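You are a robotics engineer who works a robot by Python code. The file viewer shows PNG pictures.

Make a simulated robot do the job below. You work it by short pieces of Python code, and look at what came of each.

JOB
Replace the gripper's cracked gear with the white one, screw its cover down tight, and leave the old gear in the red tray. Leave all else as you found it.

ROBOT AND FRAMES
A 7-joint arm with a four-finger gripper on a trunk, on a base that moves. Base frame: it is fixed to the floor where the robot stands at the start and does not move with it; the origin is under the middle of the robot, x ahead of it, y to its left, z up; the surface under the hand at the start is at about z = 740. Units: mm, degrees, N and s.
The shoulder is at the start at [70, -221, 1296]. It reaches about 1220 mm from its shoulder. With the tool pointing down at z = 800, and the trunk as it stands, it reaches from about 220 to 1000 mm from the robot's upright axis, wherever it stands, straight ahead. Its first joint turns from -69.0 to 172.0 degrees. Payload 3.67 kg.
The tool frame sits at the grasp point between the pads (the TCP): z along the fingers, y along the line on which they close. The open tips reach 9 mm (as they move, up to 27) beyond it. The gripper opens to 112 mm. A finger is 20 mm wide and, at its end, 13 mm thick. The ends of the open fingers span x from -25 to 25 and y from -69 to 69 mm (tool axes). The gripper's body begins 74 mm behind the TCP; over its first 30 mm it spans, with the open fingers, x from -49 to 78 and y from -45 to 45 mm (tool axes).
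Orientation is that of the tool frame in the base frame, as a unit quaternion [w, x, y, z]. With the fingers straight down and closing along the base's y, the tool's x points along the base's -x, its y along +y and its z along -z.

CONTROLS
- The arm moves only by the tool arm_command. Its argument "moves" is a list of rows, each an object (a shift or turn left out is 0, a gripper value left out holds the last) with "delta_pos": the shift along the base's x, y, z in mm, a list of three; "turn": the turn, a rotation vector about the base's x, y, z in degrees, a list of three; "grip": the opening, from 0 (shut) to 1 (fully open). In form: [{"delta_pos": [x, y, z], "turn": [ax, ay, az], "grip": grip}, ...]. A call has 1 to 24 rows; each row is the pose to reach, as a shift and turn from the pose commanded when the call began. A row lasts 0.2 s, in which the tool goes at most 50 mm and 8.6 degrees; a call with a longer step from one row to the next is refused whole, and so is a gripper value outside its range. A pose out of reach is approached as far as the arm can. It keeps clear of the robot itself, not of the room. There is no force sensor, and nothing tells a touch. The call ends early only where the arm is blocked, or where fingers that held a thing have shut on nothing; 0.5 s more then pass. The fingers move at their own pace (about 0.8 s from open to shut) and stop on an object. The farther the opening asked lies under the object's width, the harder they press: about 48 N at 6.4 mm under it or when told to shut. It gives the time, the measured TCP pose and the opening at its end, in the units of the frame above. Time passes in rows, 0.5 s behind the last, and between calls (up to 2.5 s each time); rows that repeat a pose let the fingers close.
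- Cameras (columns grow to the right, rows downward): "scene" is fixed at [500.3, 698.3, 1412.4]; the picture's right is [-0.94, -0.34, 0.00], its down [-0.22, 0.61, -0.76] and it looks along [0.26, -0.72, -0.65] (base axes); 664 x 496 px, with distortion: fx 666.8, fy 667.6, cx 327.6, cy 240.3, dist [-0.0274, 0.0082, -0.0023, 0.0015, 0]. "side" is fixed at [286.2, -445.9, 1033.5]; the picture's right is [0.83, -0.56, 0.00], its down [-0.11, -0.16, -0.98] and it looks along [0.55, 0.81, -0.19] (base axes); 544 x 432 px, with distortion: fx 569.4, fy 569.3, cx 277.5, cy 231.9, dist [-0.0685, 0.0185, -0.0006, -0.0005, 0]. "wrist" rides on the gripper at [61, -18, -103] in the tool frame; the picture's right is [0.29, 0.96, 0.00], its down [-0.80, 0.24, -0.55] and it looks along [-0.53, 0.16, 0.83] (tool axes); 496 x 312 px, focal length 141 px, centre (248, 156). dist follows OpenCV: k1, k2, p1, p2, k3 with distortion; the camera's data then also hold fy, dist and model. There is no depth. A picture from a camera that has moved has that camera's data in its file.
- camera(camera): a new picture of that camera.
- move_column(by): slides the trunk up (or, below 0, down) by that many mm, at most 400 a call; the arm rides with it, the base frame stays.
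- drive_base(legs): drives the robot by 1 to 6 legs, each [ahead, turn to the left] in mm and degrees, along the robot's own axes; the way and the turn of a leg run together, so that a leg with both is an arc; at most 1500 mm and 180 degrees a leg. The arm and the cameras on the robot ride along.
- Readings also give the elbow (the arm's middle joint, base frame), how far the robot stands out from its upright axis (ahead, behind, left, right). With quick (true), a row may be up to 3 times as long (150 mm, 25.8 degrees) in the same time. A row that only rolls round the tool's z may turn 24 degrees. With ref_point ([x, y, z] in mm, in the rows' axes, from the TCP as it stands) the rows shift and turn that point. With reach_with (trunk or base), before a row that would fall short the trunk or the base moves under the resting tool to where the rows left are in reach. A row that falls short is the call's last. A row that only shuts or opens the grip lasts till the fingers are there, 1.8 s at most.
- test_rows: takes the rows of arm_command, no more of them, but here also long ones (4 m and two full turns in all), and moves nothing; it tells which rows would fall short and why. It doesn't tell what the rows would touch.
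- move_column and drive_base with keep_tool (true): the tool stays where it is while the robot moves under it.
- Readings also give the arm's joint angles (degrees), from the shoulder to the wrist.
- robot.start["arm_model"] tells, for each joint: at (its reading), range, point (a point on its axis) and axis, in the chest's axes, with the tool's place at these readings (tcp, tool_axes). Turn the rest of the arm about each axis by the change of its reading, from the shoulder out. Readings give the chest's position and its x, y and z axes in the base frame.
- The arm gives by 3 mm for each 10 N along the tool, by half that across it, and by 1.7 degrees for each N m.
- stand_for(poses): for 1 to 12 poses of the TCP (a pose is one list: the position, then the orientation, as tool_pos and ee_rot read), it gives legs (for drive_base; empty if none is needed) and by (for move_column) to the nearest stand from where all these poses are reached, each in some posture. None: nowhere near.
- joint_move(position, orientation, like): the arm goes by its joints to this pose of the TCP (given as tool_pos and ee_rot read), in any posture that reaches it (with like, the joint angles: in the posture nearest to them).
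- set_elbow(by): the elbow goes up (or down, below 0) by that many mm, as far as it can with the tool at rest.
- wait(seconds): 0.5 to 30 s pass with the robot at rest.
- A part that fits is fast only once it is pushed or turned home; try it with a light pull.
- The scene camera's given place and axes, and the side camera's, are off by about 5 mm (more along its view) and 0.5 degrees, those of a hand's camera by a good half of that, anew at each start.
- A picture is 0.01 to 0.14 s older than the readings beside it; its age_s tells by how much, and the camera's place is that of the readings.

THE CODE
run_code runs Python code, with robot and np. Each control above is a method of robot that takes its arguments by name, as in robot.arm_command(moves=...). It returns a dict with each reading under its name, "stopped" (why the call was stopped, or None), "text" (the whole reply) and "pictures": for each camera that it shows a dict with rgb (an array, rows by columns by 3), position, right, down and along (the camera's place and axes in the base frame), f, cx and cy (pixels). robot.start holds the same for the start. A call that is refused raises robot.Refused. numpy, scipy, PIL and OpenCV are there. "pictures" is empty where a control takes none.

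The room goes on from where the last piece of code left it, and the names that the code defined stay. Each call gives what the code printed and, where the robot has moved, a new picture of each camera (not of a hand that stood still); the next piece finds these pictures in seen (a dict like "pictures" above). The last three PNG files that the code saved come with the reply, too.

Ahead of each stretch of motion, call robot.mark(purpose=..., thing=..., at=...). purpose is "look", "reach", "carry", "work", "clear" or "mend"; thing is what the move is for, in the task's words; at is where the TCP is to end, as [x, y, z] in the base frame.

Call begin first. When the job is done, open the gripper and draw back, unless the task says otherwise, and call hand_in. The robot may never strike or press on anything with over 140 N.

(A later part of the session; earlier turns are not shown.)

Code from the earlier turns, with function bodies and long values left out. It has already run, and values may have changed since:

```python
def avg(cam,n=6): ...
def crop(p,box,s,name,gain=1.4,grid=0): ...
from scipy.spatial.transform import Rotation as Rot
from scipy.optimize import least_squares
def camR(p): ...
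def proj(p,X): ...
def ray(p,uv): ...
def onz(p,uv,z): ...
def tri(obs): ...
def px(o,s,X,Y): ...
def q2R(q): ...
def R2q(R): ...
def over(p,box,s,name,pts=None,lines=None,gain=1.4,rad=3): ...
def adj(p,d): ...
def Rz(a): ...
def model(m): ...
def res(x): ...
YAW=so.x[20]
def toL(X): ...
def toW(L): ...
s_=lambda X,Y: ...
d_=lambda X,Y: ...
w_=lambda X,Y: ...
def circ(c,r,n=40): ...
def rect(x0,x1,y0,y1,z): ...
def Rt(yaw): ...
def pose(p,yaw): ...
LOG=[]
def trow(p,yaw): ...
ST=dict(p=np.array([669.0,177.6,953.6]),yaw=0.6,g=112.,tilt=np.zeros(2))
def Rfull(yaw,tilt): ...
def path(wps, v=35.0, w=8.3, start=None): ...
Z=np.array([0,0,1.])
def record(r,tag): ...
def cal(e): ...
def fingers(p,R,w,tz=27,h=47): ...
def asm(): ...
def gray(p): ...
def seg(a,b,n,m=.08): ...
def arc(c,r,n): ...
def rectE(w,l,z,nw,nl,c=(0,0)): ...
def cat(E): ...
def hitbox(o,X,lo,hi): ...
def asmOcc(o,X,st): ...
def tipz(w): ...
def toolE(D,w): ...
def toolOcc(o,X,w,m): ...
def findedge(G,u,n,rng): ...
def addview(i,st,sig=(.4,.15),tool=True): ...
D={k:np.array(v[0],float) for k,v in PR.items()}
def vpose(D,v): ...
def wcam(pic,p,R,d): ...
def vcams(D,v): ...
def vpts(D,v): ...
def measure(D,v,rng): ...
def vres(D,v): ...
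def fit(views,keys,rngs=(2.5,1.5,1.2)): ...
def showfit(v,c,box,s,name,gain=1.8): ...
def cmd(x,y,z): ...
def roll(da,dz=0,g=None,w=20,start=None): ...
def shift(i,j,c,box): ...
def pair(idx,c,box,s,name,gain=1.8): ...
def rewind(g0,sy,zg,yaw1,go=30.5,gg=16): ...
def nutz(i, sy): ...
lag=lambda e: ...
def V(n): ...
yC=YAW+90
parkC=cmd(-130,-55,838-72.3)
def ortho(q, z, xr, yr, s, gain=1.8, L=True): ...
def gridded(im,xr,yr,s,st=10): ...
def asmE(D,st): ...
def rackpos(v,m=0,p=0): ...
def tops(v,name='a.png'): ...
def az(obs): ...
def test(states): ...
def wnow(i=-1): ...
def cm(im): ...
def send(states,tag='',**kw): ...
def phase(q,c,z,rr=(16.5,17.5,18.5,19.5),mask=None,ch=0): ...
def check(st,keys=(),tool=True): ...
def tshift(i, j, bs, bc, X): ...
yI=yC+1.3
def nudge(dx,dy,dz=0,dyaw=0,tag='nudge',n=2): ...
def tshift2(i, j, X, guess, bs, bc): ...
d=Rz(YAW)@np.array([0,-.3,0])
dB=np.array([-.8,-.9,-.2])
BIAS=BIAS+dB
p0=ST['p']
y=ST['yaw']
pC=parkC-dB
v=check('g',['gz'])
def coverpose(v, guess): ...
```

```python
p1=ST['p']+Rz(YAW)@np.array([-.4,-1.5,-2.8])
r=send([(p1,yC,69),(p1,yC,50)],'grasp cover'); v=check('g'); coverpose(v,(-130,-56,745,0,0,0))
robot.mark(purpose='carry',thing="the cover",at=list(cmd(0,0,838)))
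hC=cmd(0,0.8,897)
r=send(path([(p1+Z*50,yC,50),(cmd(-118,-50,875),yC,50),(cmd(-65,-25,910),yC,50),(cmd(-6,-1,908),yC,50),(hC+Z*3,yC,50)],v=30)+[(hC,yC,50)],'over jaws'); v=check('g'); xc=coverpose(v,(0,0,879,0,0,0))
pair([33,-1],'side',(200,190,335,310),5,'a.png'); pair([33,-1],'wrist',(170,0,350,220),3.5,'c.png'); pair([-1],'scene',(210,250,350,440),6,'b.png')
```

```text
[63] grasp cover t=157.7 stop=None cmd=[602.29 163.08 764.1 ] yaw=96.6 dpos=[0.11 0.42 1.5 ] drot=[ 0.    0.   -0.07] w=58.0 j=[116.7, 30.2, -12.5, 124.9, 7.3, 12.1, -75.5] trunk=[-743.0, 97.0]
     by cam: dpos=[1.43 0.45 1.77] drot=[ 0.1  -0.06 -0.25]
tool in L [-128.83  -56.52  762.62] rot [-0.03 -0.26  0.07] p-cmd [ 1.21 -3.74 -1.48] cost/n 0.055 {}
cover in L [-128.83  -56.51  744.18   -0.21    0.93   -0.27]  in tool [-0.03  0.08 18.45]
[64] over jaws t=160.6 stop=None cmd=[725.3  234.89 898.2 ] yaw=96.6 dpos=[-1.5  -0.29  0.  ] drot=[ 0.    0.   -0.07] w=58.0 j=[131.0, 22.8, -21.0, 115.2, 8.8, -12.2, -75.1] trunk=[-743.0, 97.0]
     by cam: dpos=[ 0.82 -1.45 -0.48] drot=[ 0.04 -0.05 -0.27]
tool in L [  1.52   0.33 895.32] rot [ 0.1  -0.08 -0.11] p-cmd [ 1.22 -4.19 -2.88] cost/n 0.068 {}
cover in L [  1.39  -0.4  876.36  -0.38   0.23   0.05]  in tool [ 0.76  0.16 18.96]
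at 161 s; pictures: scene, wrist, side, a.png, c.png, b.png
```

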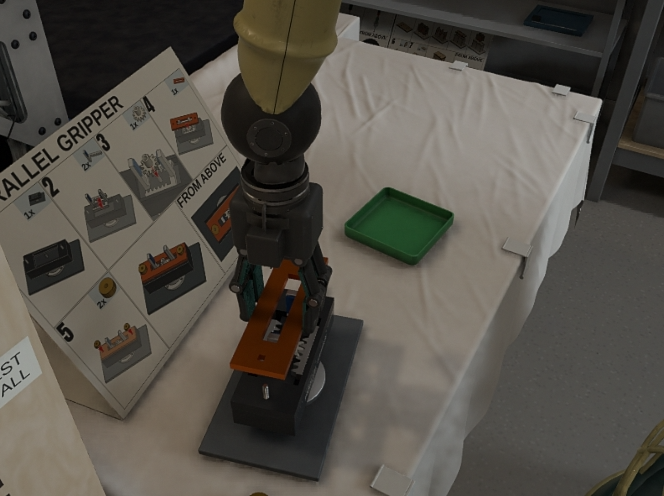

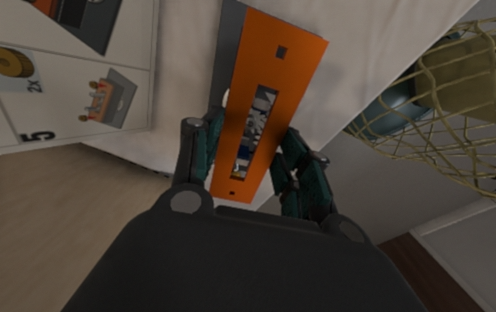

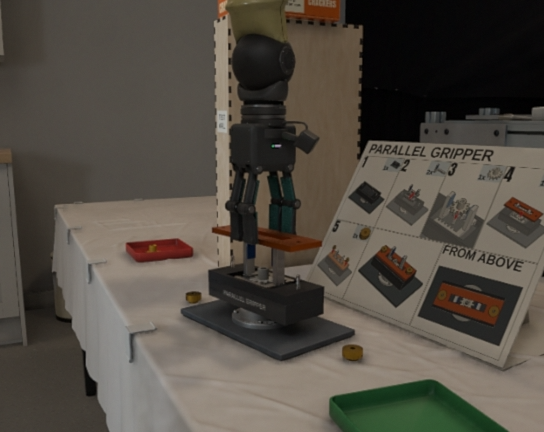

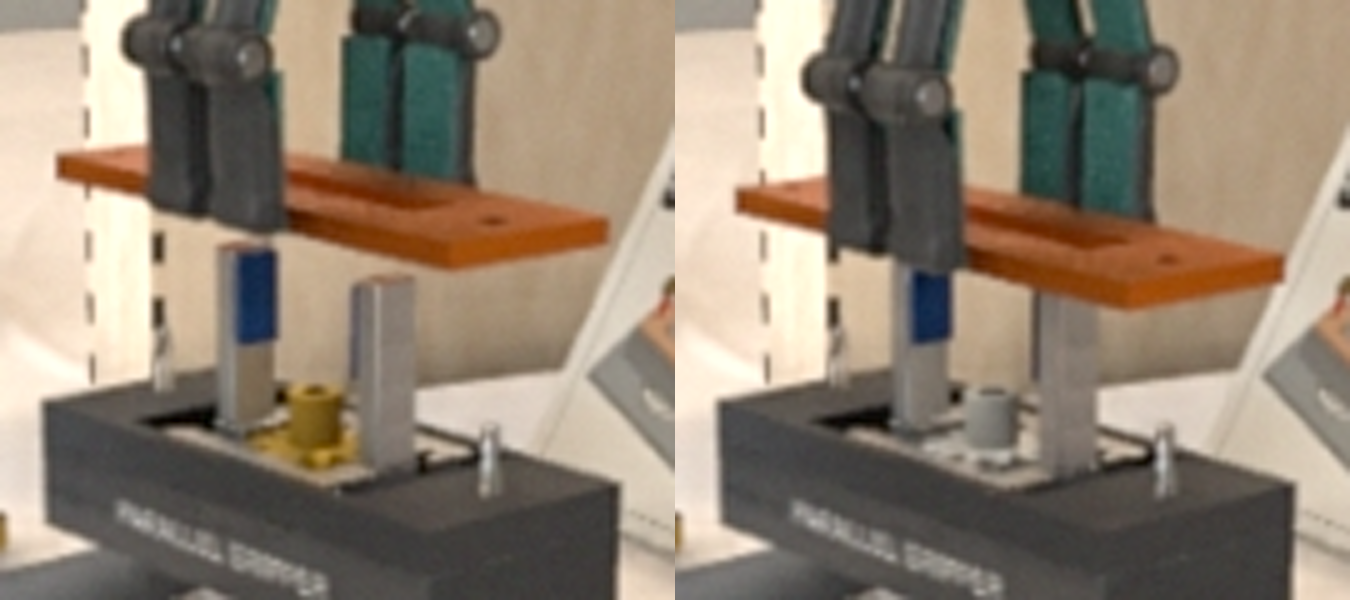

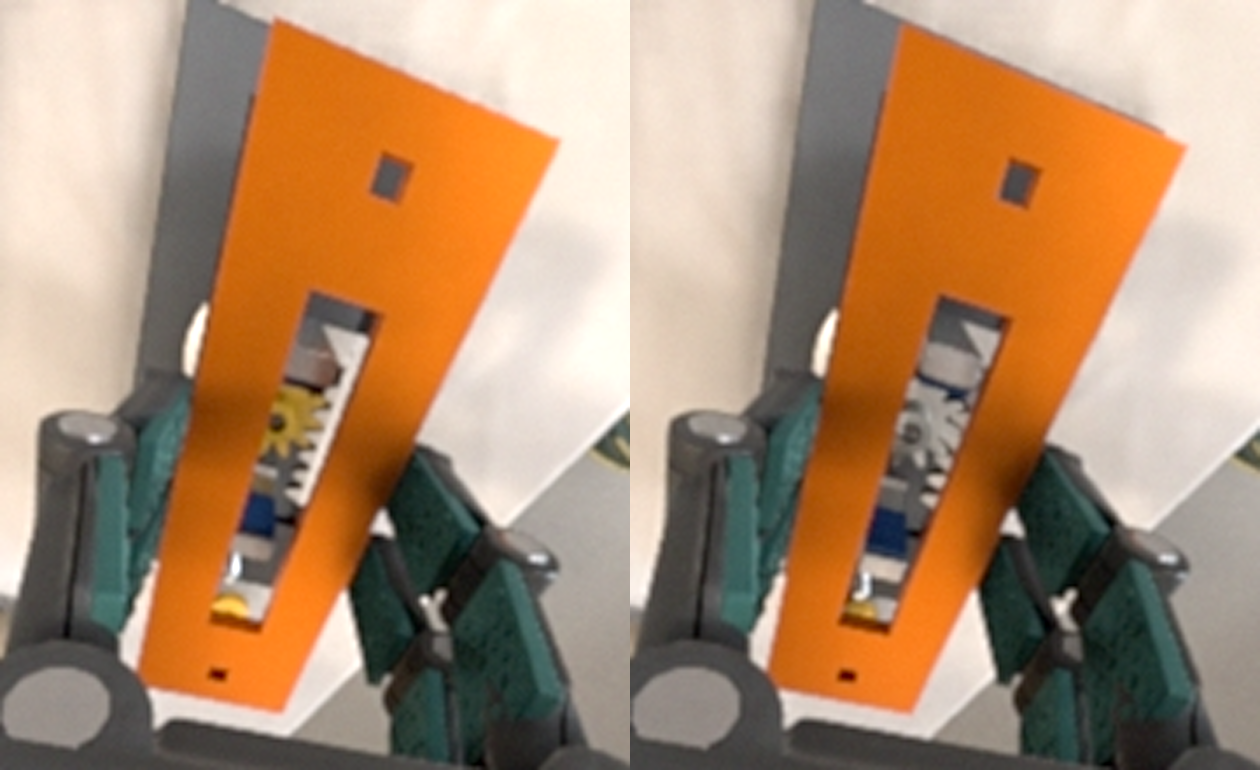

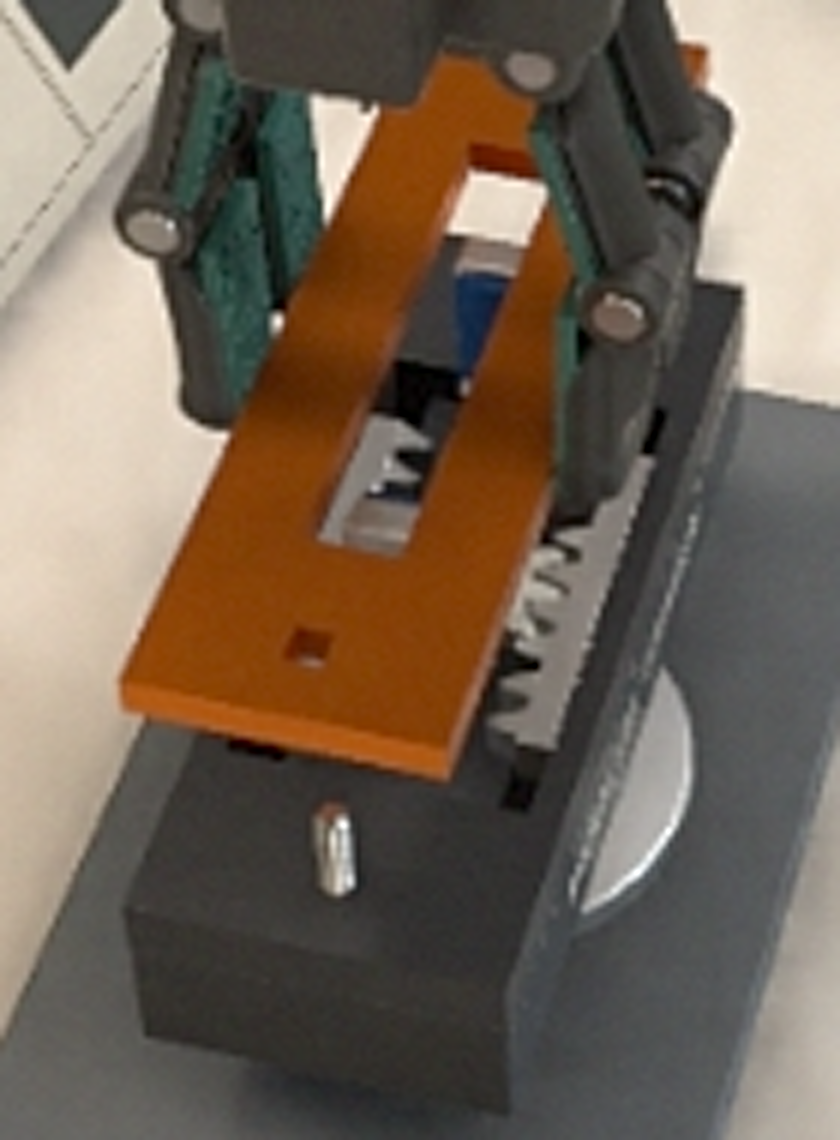

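```python
r=nudge(-1.3,0.3,-2); v=check('g'); xc=coverpose(v,(0,0,874.5,0,0,0))
if abs(xc[0]-.1)<.5:
    p0=ST['p']; d=Rz(YAW)@np.array([-(xc[0]-.1)*.7,-xc[1]*.5,0])
    r=send([(p0+d+Z*z,yC,50) for z in(-2.5,-5,-7.5)],'onto jaws'); v=check('g'); xc=coverpose(v,(0,0,867,0,0,0))
pair([-2,-1],'side',(200,190,335,310),5,'a.png'); pair([-2,-1],'wrist',(170,0,350,220),3.5,'c.png')
```

```text
[65] nudge t=161.2 stop=None cmd=[723.97 235.04 896.2 ] yaw=96.6 dpos=[-1.87 -0.74 -0.3 ] drot=[-0.09  0.08 -0.07] w=58.0 j=[130.9, 22.8, -20.8, 115.5, 8.9, -11.8, -75.0] trunk=[-743.0, 97.0]
     by cam: dpos=[ 0.17 -0.38 -1.05] drot=[ 0.06 -0.02 -0.24]
tool in L [ -0.98   1.3  893.89] rot [ 0.01 -0.08 -0.16] p-cmd [-0.06 -3.66 -2.31] cost/n 0.062 {}
cover in L [ -1.07  -0.01 874.57  -0.61   0.14  -0.  ]  in tool [ 1.31  0.11 19.32]
at 161 s; pictures: scene, wrist, side, a.png, c.png
```

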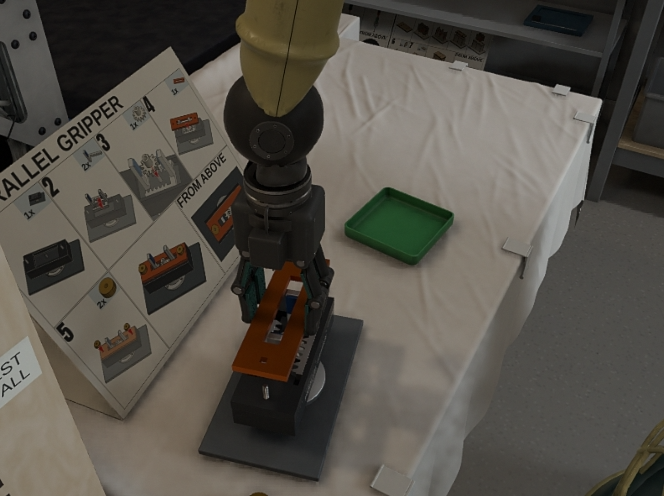

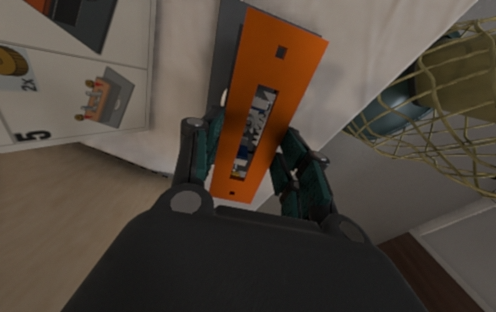

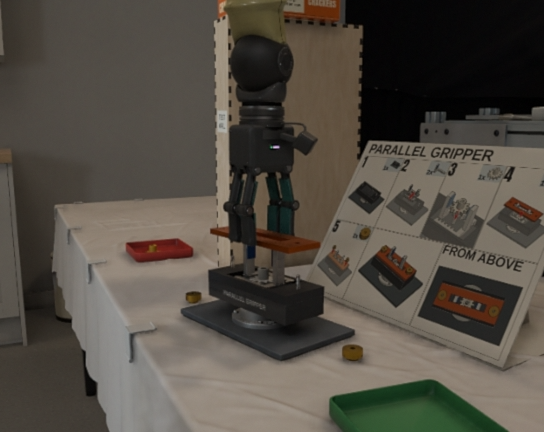

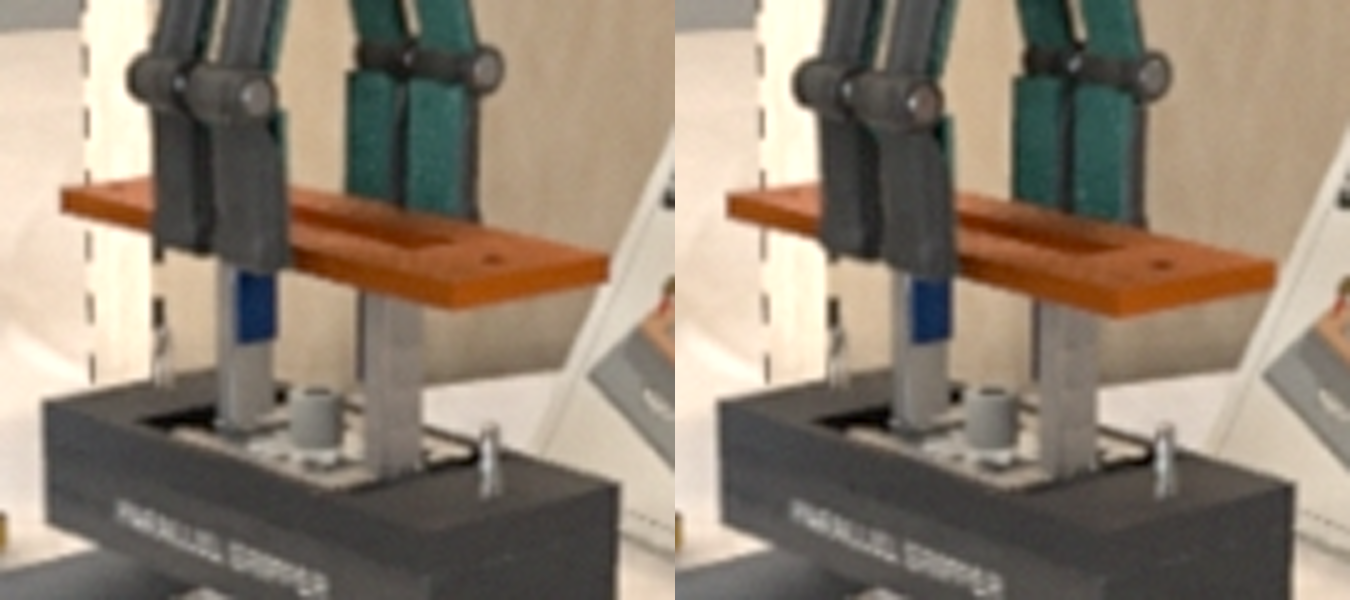

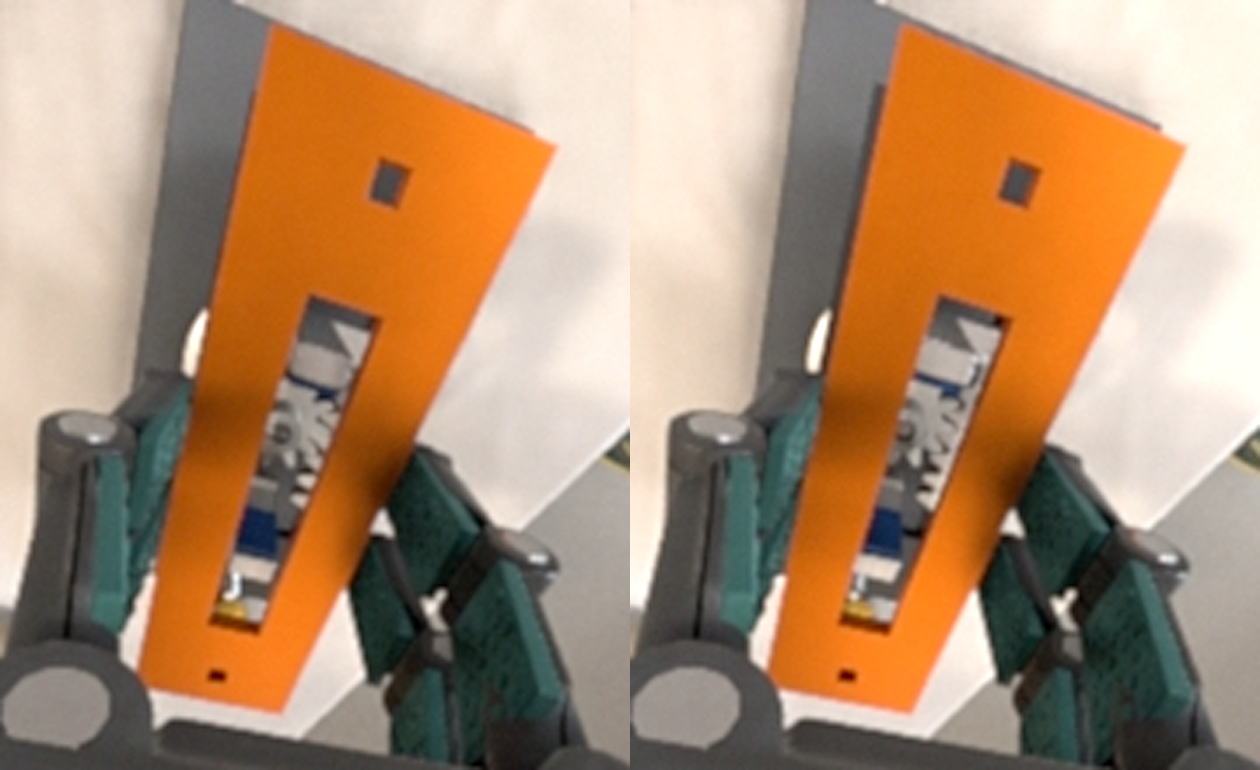

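```python
r=nudge(.8,0,-1.8); v=check('g'); xc=coverpose(v,(0,0,873,0,0,0))
if abs(xc[0]-.1)<.75:
    p0=ST['p']; d=Rz(YAW)@np.array([-(xc[0]-.1)*.5,-xc[1]*.5,0])
    r=send([(p0+d+Z*z,yC,50) for z in(-2.5,-5)],'onto jaws'); v=check('g'); xc=coverpose(v,(0,0,868,0,0,0))
pair([-2,-1],'side',(200,190,335,310),5,'a.png'); pair([-2,-1],'wrist',(170,0,350,220),3.5,'c.png')
```

```text
[66] nudge t=161.9 stop=None cmd=[724.77 235.13 894.4 ] yaw=96.6 dpos=[-2.47 -0.93 -0.7 ] drot=[ 0.08  0.09 -0.07] w=58.0 j=[130.7, 22.9, -20.6, 115.4, 8.9, -11.7, -74.9] trunk=[-743.0, 97.0]
     by cam: dpos=[-0.3  -0.67 -1.35] drot=[ 0.09 -0.09 -0.14]
tool in L [ -1.08   1.76 892.15] rot [ 0.07 -0.03 -0.13] p-cmd [-1.01 -3.31 -2.25] cost/n 0.07 {}
cover in L [ -1.16  -0.07 872.13  -0.84   0.08  -0.02]  in tool [ 1.85  0.09 20.02]
at 162 s; pictures: scene, wrist, side, a.png, c.png
```

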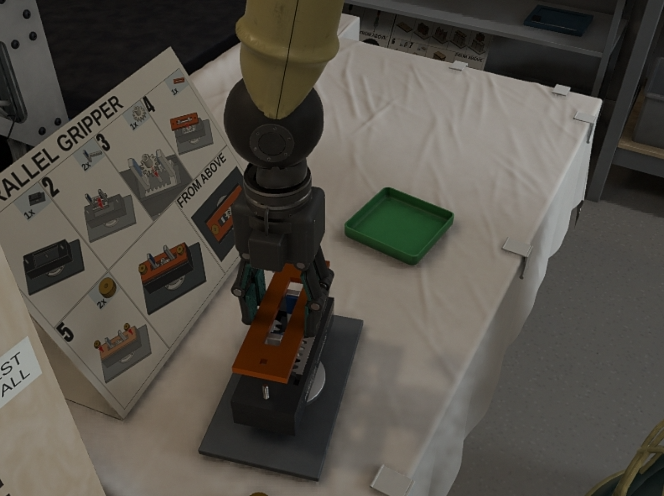

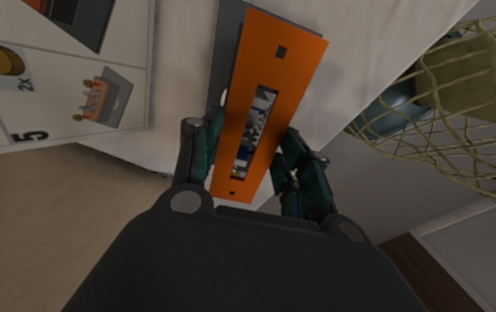

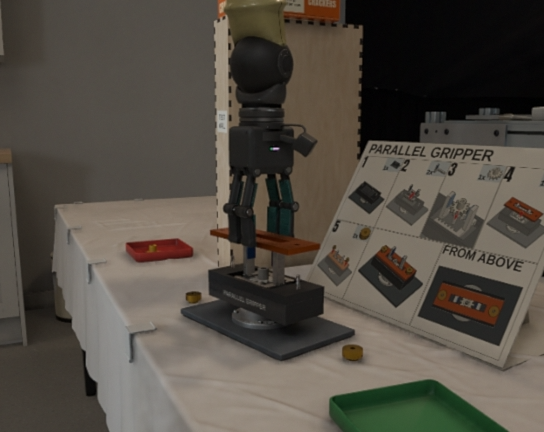

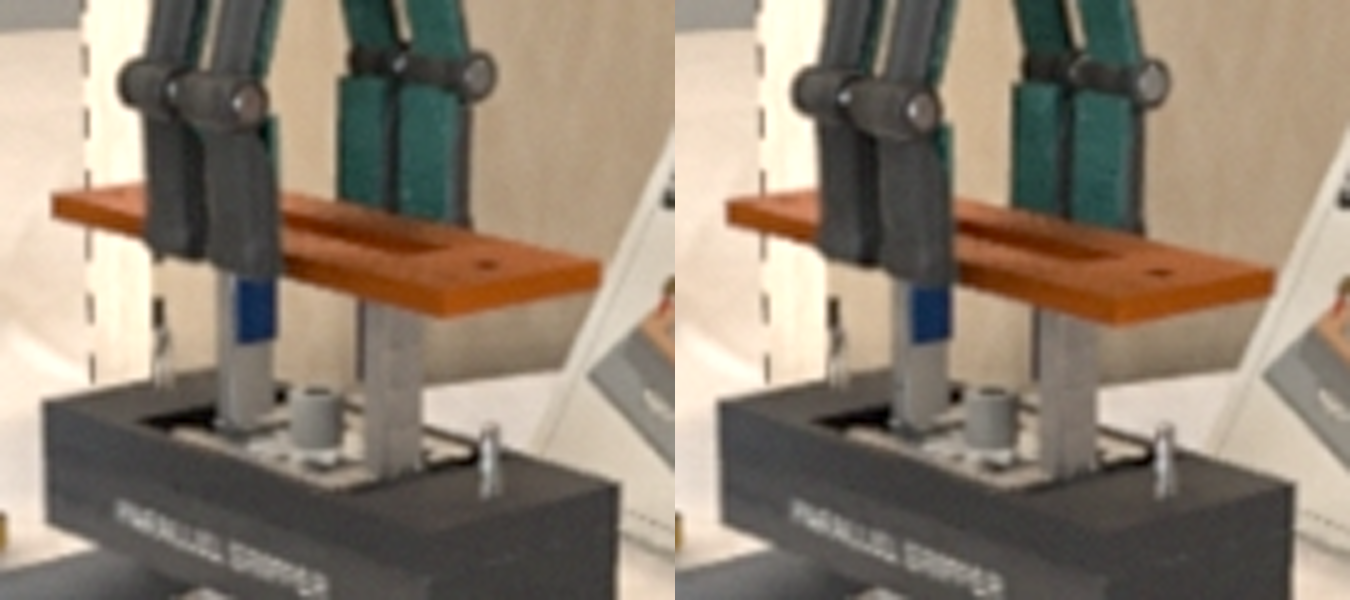

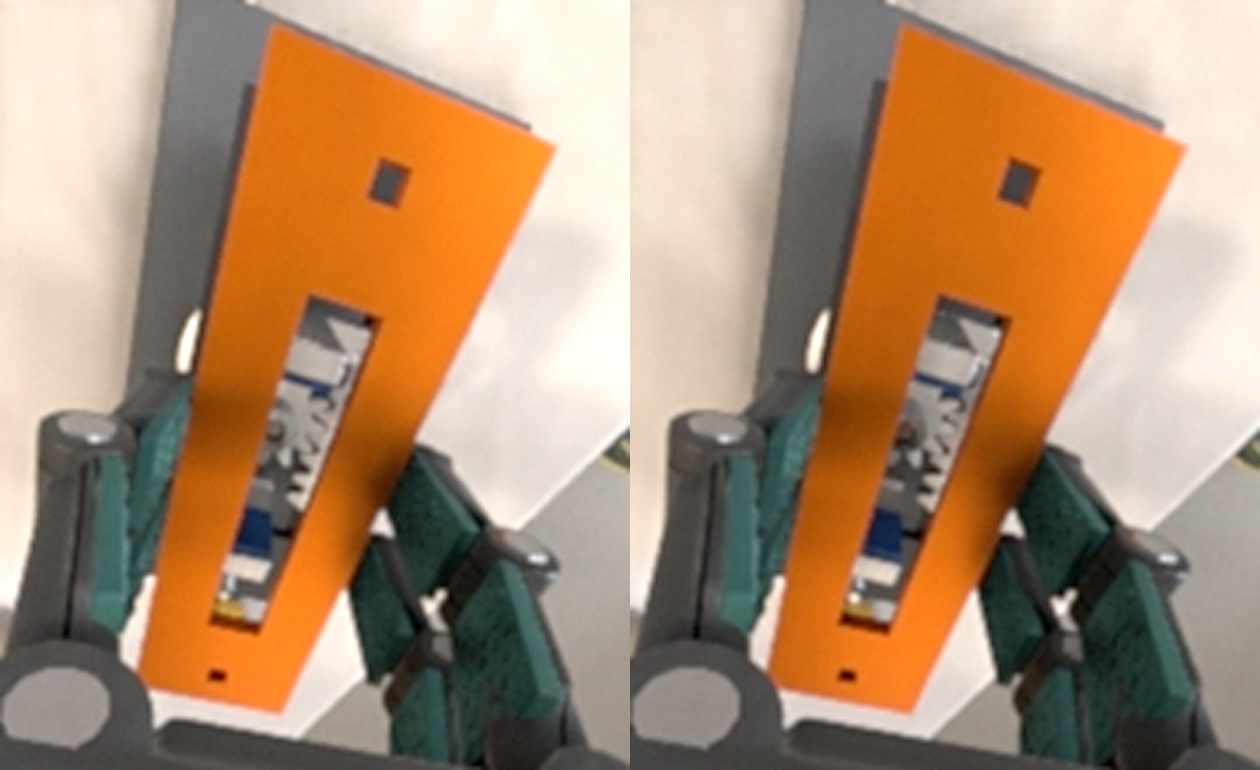

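```python
r=nudge(1.1,0,0); v=check('g'); xc=coverpose(v,(0,0,872.5,0,0,0))
if abs(xc[0]-.1)<.75:
    p0=ST['p']; d=Rz(YAW)@np.array([-(xc[0]-.1)*.5,0,0])
    r=send([(p0+d+Z*z,yC,50) for z in(-2.5,-5)],'onto jaws'); v=check('g'); xc=coverpose(v,(0,0,868,0,0,0))
pair([-2,-1],'side',(200,190,335,310),5,'a.png'); pair([-2,-1],'wrist',(170,0,350,220),3.5,'c.png')
```

```text
[67] nudge t=162.8 stop=None cmd=[725.86 235.26 894.4 ] yaw=96.6 dpos=[-0.96 -0.46 -0.7 ] drot=[-0.09  0.08 -0.07] w=58.0 j=[130.6, 22.9, -20.7, 115.2, 8.8, -11.8, -74.9] trunk=[-743.0, 97.0]
     by cam: dpos=[-0.88 -0.28 -1.87] drot=[ 0.13 -0.01 -0.21]
tool in L [  0.01   1.44 891.42] rot [ 0.03 -0.03 -0.12] p-cmd [-0.97 -3.63 -2.98] cost/n 0.062 {}
cover in L [ -0.08  -0.2  871.85  -0.84   0.26  -0.12]  in tool [ 1.65  0.1  19.57]
[68] onto jaws t=163.5 stop=None cmd=[725.95 235.27 889.4 ] yaw=96.6 dpos=[-1.65 -1.07 -1.  ] drot=[-0.09  0.08 -0.07] w=58.0 j=[130.0, 23.1, -20.4, 114.9, 8.8, -11.5, -74.9] trunk=[-743.0, 97.0]
     by cam: dpos=[-0.96 -0.56 -1.84] drot=[ 0.05  0.02 -0.16]
tool in L [  0.68   1.49 885.7 ] rot [ 0.07 -0.02 -0.13] p-cmd [-0.4  -3.52 -3.7 ] cost/n 0.065 {}
cover in L [  0.65  -0.74 866.04  -1.28   0.2   -0.19]  in tool [ 2.25  0.04 19.65]
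at 164 s; pictures: scene, wrist, side, a.png, c.png
```

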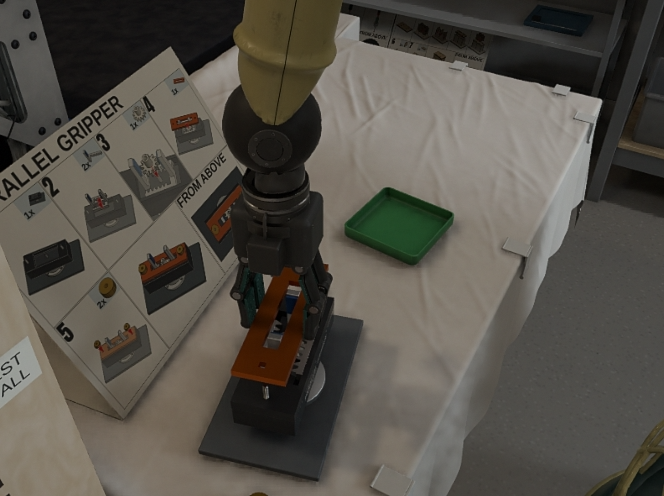

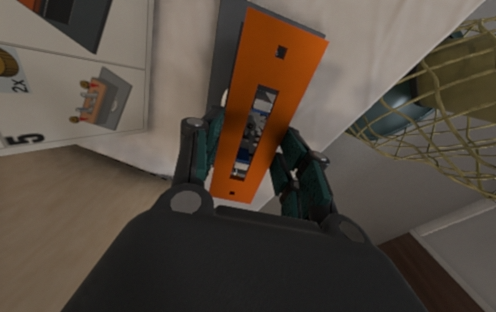

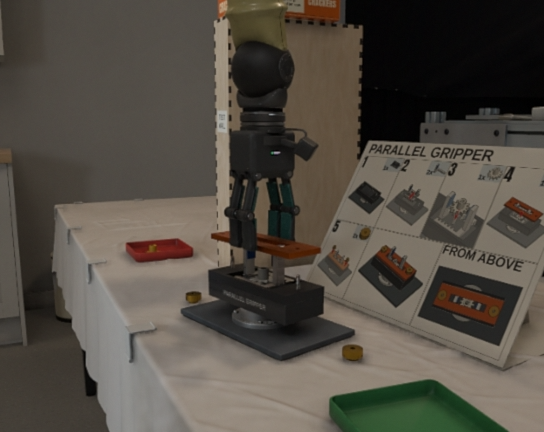

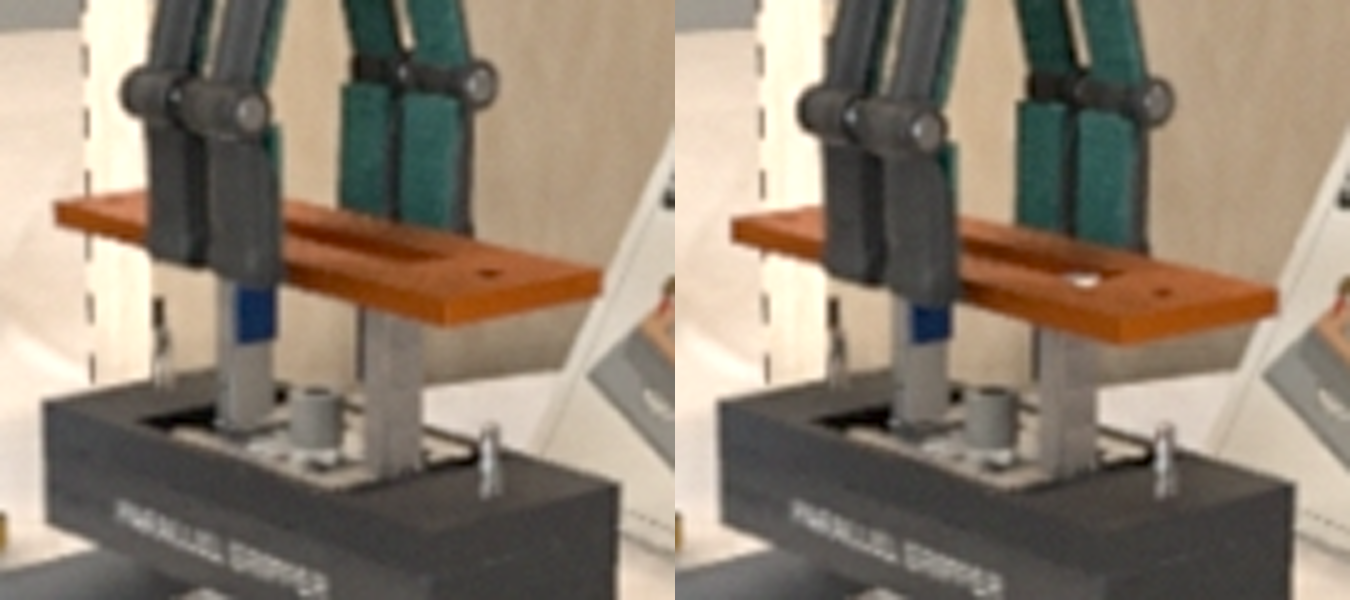

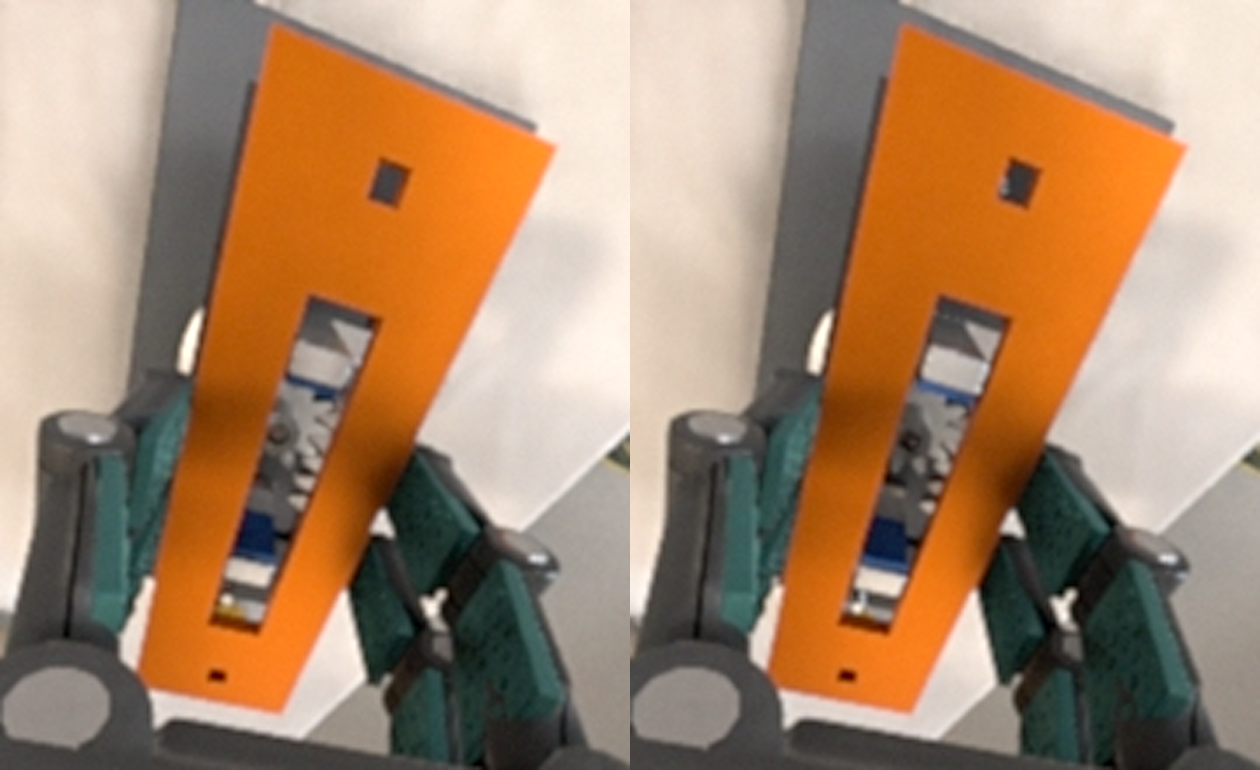

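```python
def coverfit(Q,p,R,w,guess,sig):
    X,T=cat(rectE(D['cw'],D['cl'],0,14,26)+rectE(D['sw'],D['sl'],0,4,14)+[seg((-D['cw'],-D['cl'],-8),(D['cw'],-D['cl'],-8),10),seg((-D['cw'],D['cl'],-8),(D['cw'],D['cl'],-8),10)]); x=np.array(guess,float); N=len(X)
    def Wd(x): Rr=Rot.from_rotvec(x[3:],degrees=True).as_matrix(); return toW(X@Rr.T+x[:3]),T@Rr.T@Rz(YAW).T
    for rg in(2.5,2,1.5,1.2):
        Xw,Tw=Wd(x); M={}
        for c,q in Q.items():
            u=proj(q,Xw); t=proj(q,Xw+Tw*.1)-u; t/=np.linalg.norm(t,axis=1)[:,None]; n=np.c_[t[:,1],-t[:,0]]
            ok=~toolOcc((q['position']-p)@R,(Xw-p)@R,w,2.5)&~asmOcc(toL(q['position']),toL(Xw),'')&(u.min(1)>4)
            if c!='side': ok[N-20:N-10]=False
            if c!='scene': ok[N-10:]=False
            m,s=findedge(gray(q),u,n,rg); ok&=s>3; M[c]=(ok,m[ok],n[ok])
        f=lambda y:np.r_[np.concatenate([((proj(Q[c],Wd(y)[0][ok])-m)*n).sum(1)/.35 for c,(ok,m,n) in M.items()]),(y-guess)/sig]
        x=least_squares(f,x,loss='soft_l1').x
    return x
def covercheck(i,z):
    e=LOG[i]; R=Rt(e['yaw']); p=toW((0,.3,z+18.5)); Q={c:adj(e['pics'][c],D[c]) for c in('scene','side')}
    x=coverfit(Q,p,R,e['w'],(0,0,z,0,0,0),[3,3,3,.5,.3,1]); qw_=wcam(e['pics']['wrist'],p,R,D['wrist'])
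    xw=coverfit({'wrist':qw_},p,R,e['w'],(0,0,z,0,0,0),[3,3,3,.5,.3,1]); print(i,'fixed',x,'in hand',xw-np.r_[toL(p),0,0,0]); return x,xw,qw_
for i,z in((32,819),(33,887),(64,876.4),(68,866)): covercheck(i,z)
p0=ST['p']; d=Rz(YAW)@np.array([-.4,0,0])
r=send([(p0+d+Z*z,yC,50) for z in(-4,-10,-16,-20.5,-23)],'over studs'); x,xw,qw_=covercheck(-1,843)
over(qw_,(255,25,310,80),14,'c.png',lines=[circ(toW((xw[0],xw[1]-74.7,831+xw[2]-x[2])),2.5)],gain=1.8)
pair([-1],'side',(200,210,335,310),9,'a.png'); pair([-1],'scene',(220,330,310,420),10,'b.png')
```

```text
32 fixed [ -0.5   -0.05 818.86  -0.04   0.05   0.01] in hand [  0.19  -1.18 -18.64  -0.44   0.05  -0.2 ]
33 fixed [ -0.17   0.13 887.17  -0.29   0.34  -0.1 ] in hand [  0.29  -1.14 -19.87  -0.52   0.04  -0.24]
64 fixed [  0.83   0.22 876.57  -0.26   0.29  -0.2 ] in hand [  0.1   -0.83 -19.89  -0.82  -0.14   0.  ]
68 fixed [  0.12   1.53 867.17  -0.21   0.36  -0.09] in hand [ -0.13  -0.5  -20.17  -0.95  -0.39   0.13]
[69] over studs t=165.0 stop=None cmd=[725.55 235.22 866.4 ] yaw=96.6 dpos=[-2.05 -0.92 -0.2 ] drot=[-0.09  0.08 -0.07] w=58.0 j=[127.6, 24.2, -19.2, 113.9, 8.5, -10.0, -74.8] trunk=[-743.0, 97.0]
     by cam: dpos=[ 0.62 -0.04 -0.45] drot=[ 0.08 -0.06 -0.21]
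-1 fixed [  0.17   0.58 844.74  -0.23   0.15  -0.13] in hand [  0.13  -0.18 -18.59  -0.8    0.13  -0.17]
at 165 s; pictures: scene, wrist, side, c.png, a.png, b.png
```

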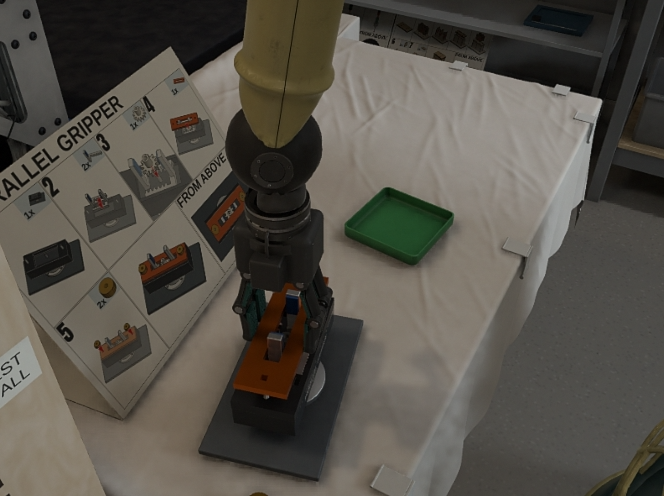

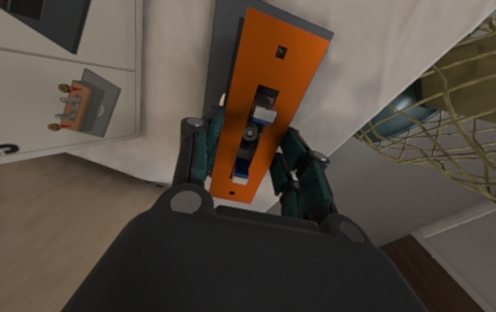

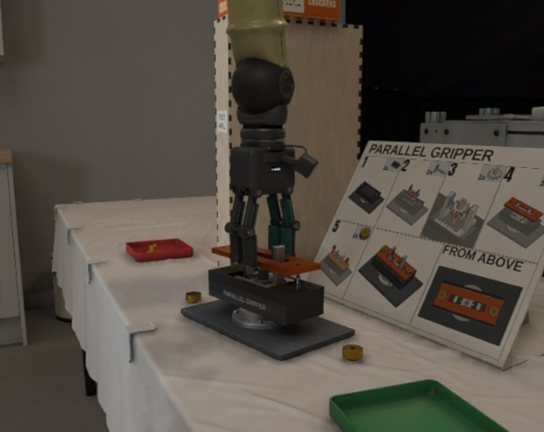

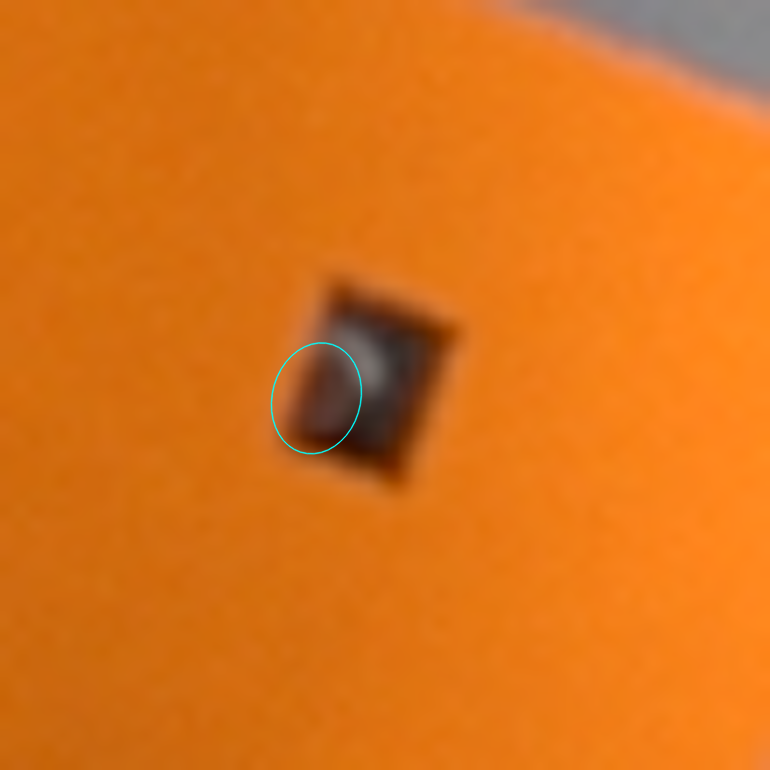

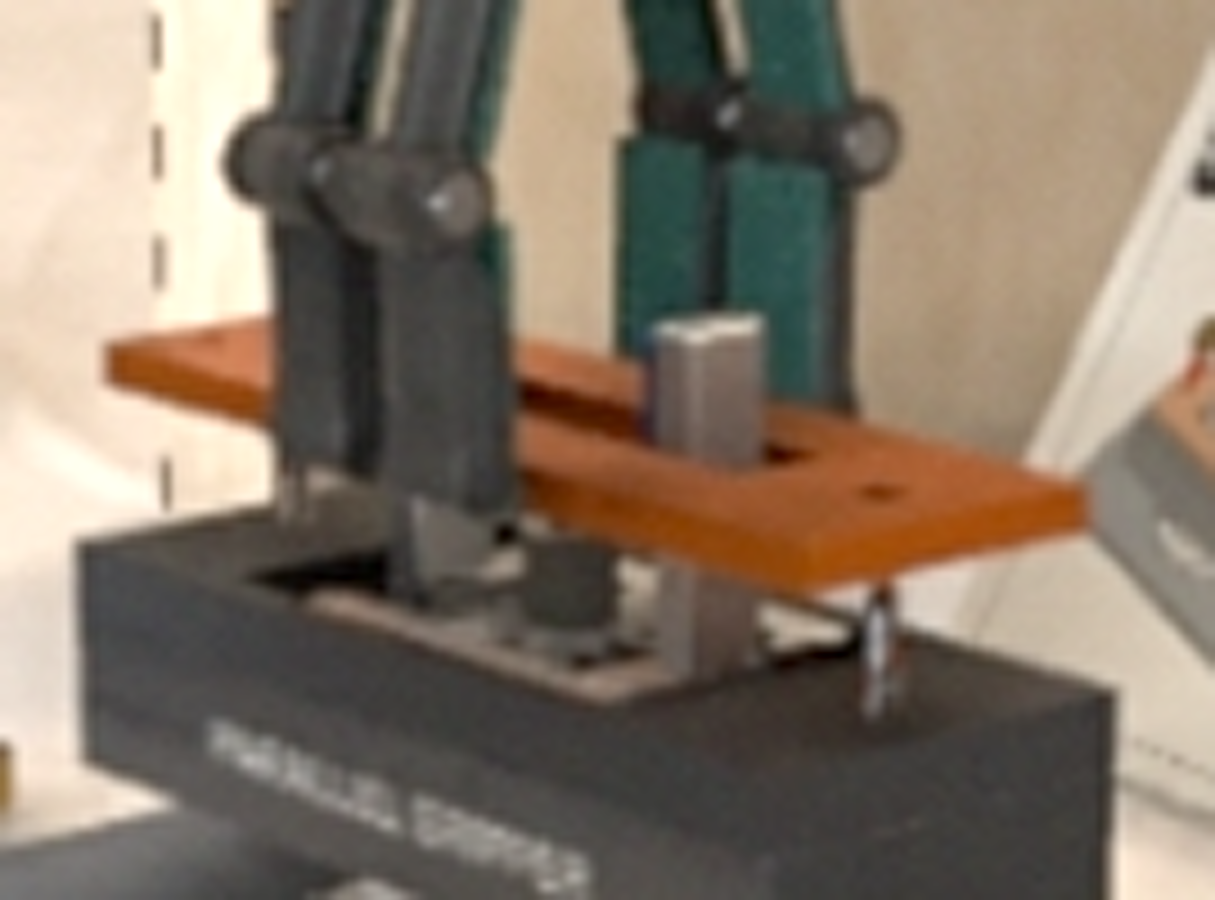

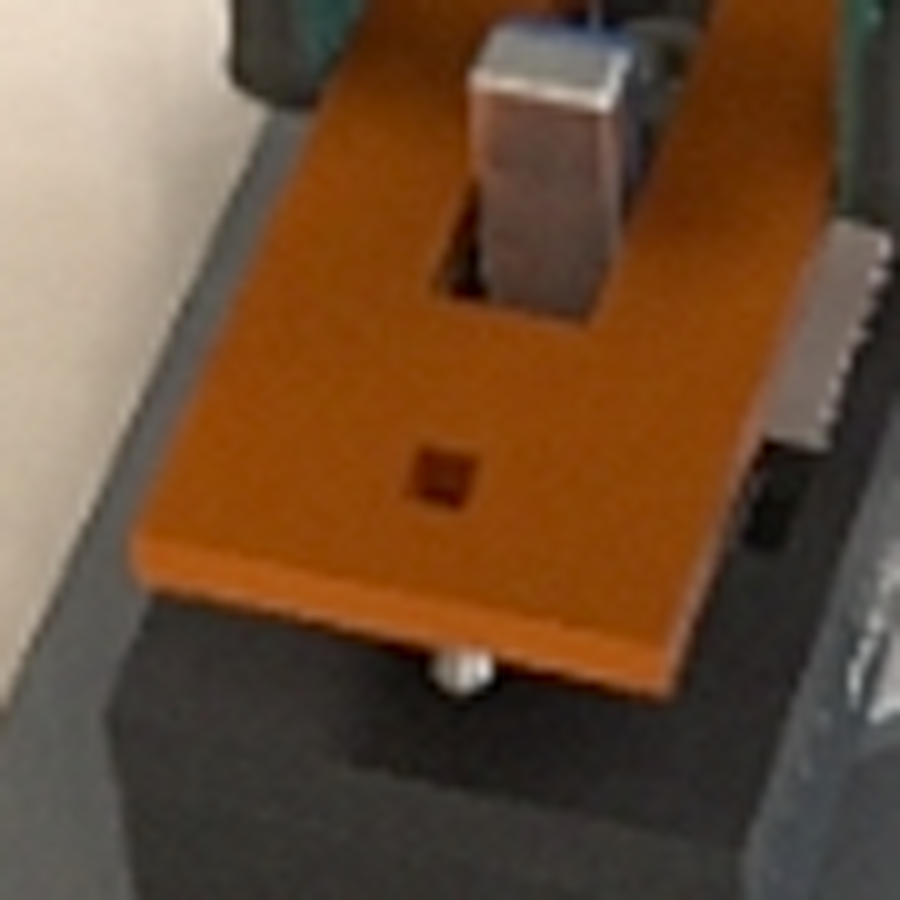

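```python
p0=ST['p']; d=Rz(YAW)@np.array([-.5,-.7,0])
r=send([(p0+d+Z*z,yC+.1,50) for z in(-2.5,-5,-7,-8.7)],'onto studs'); x,xw,qw_=covercheck(-1,836.5)
over(qw_,(255,25,310,80),14,'c.png',lines=[circ(toW((xw[0],xw[1]-74.7,831+xw[2]-x[2])),2.5)],gain=1.8)
pair([-1],'side',(200,210,335,310),9,'a.png'); pair([-1],'scene',(220,330,310,420),10,'b.png')
```

```text
[70] onto studs t=166.2 stop=None cmd=[725.13 234.47 857.7 ] yaw=96.7 dpos=[-1.03 -2.17 -0.4 ] drot=[-0.09  0.08 -0.17] w=58.0 j=[126.7, 24.7, -18.9, 113.6, 8.4, -9.5, -74.8] trunk=[-743.0, 97.0]
     by cam: dpos=[-0.09 -2.07 -1.24] drot=[-0.02 -0.05 -0.3 ]
-1 fixed [ -0.04  -0.48 836.15  -0.06  -0.11   0.56] in hand [  0.39   0.12 -15.64   0.2    2.    -0.42]
at 166 s; pictures: scene, wrist, side, c.png, a.png, b.png
```

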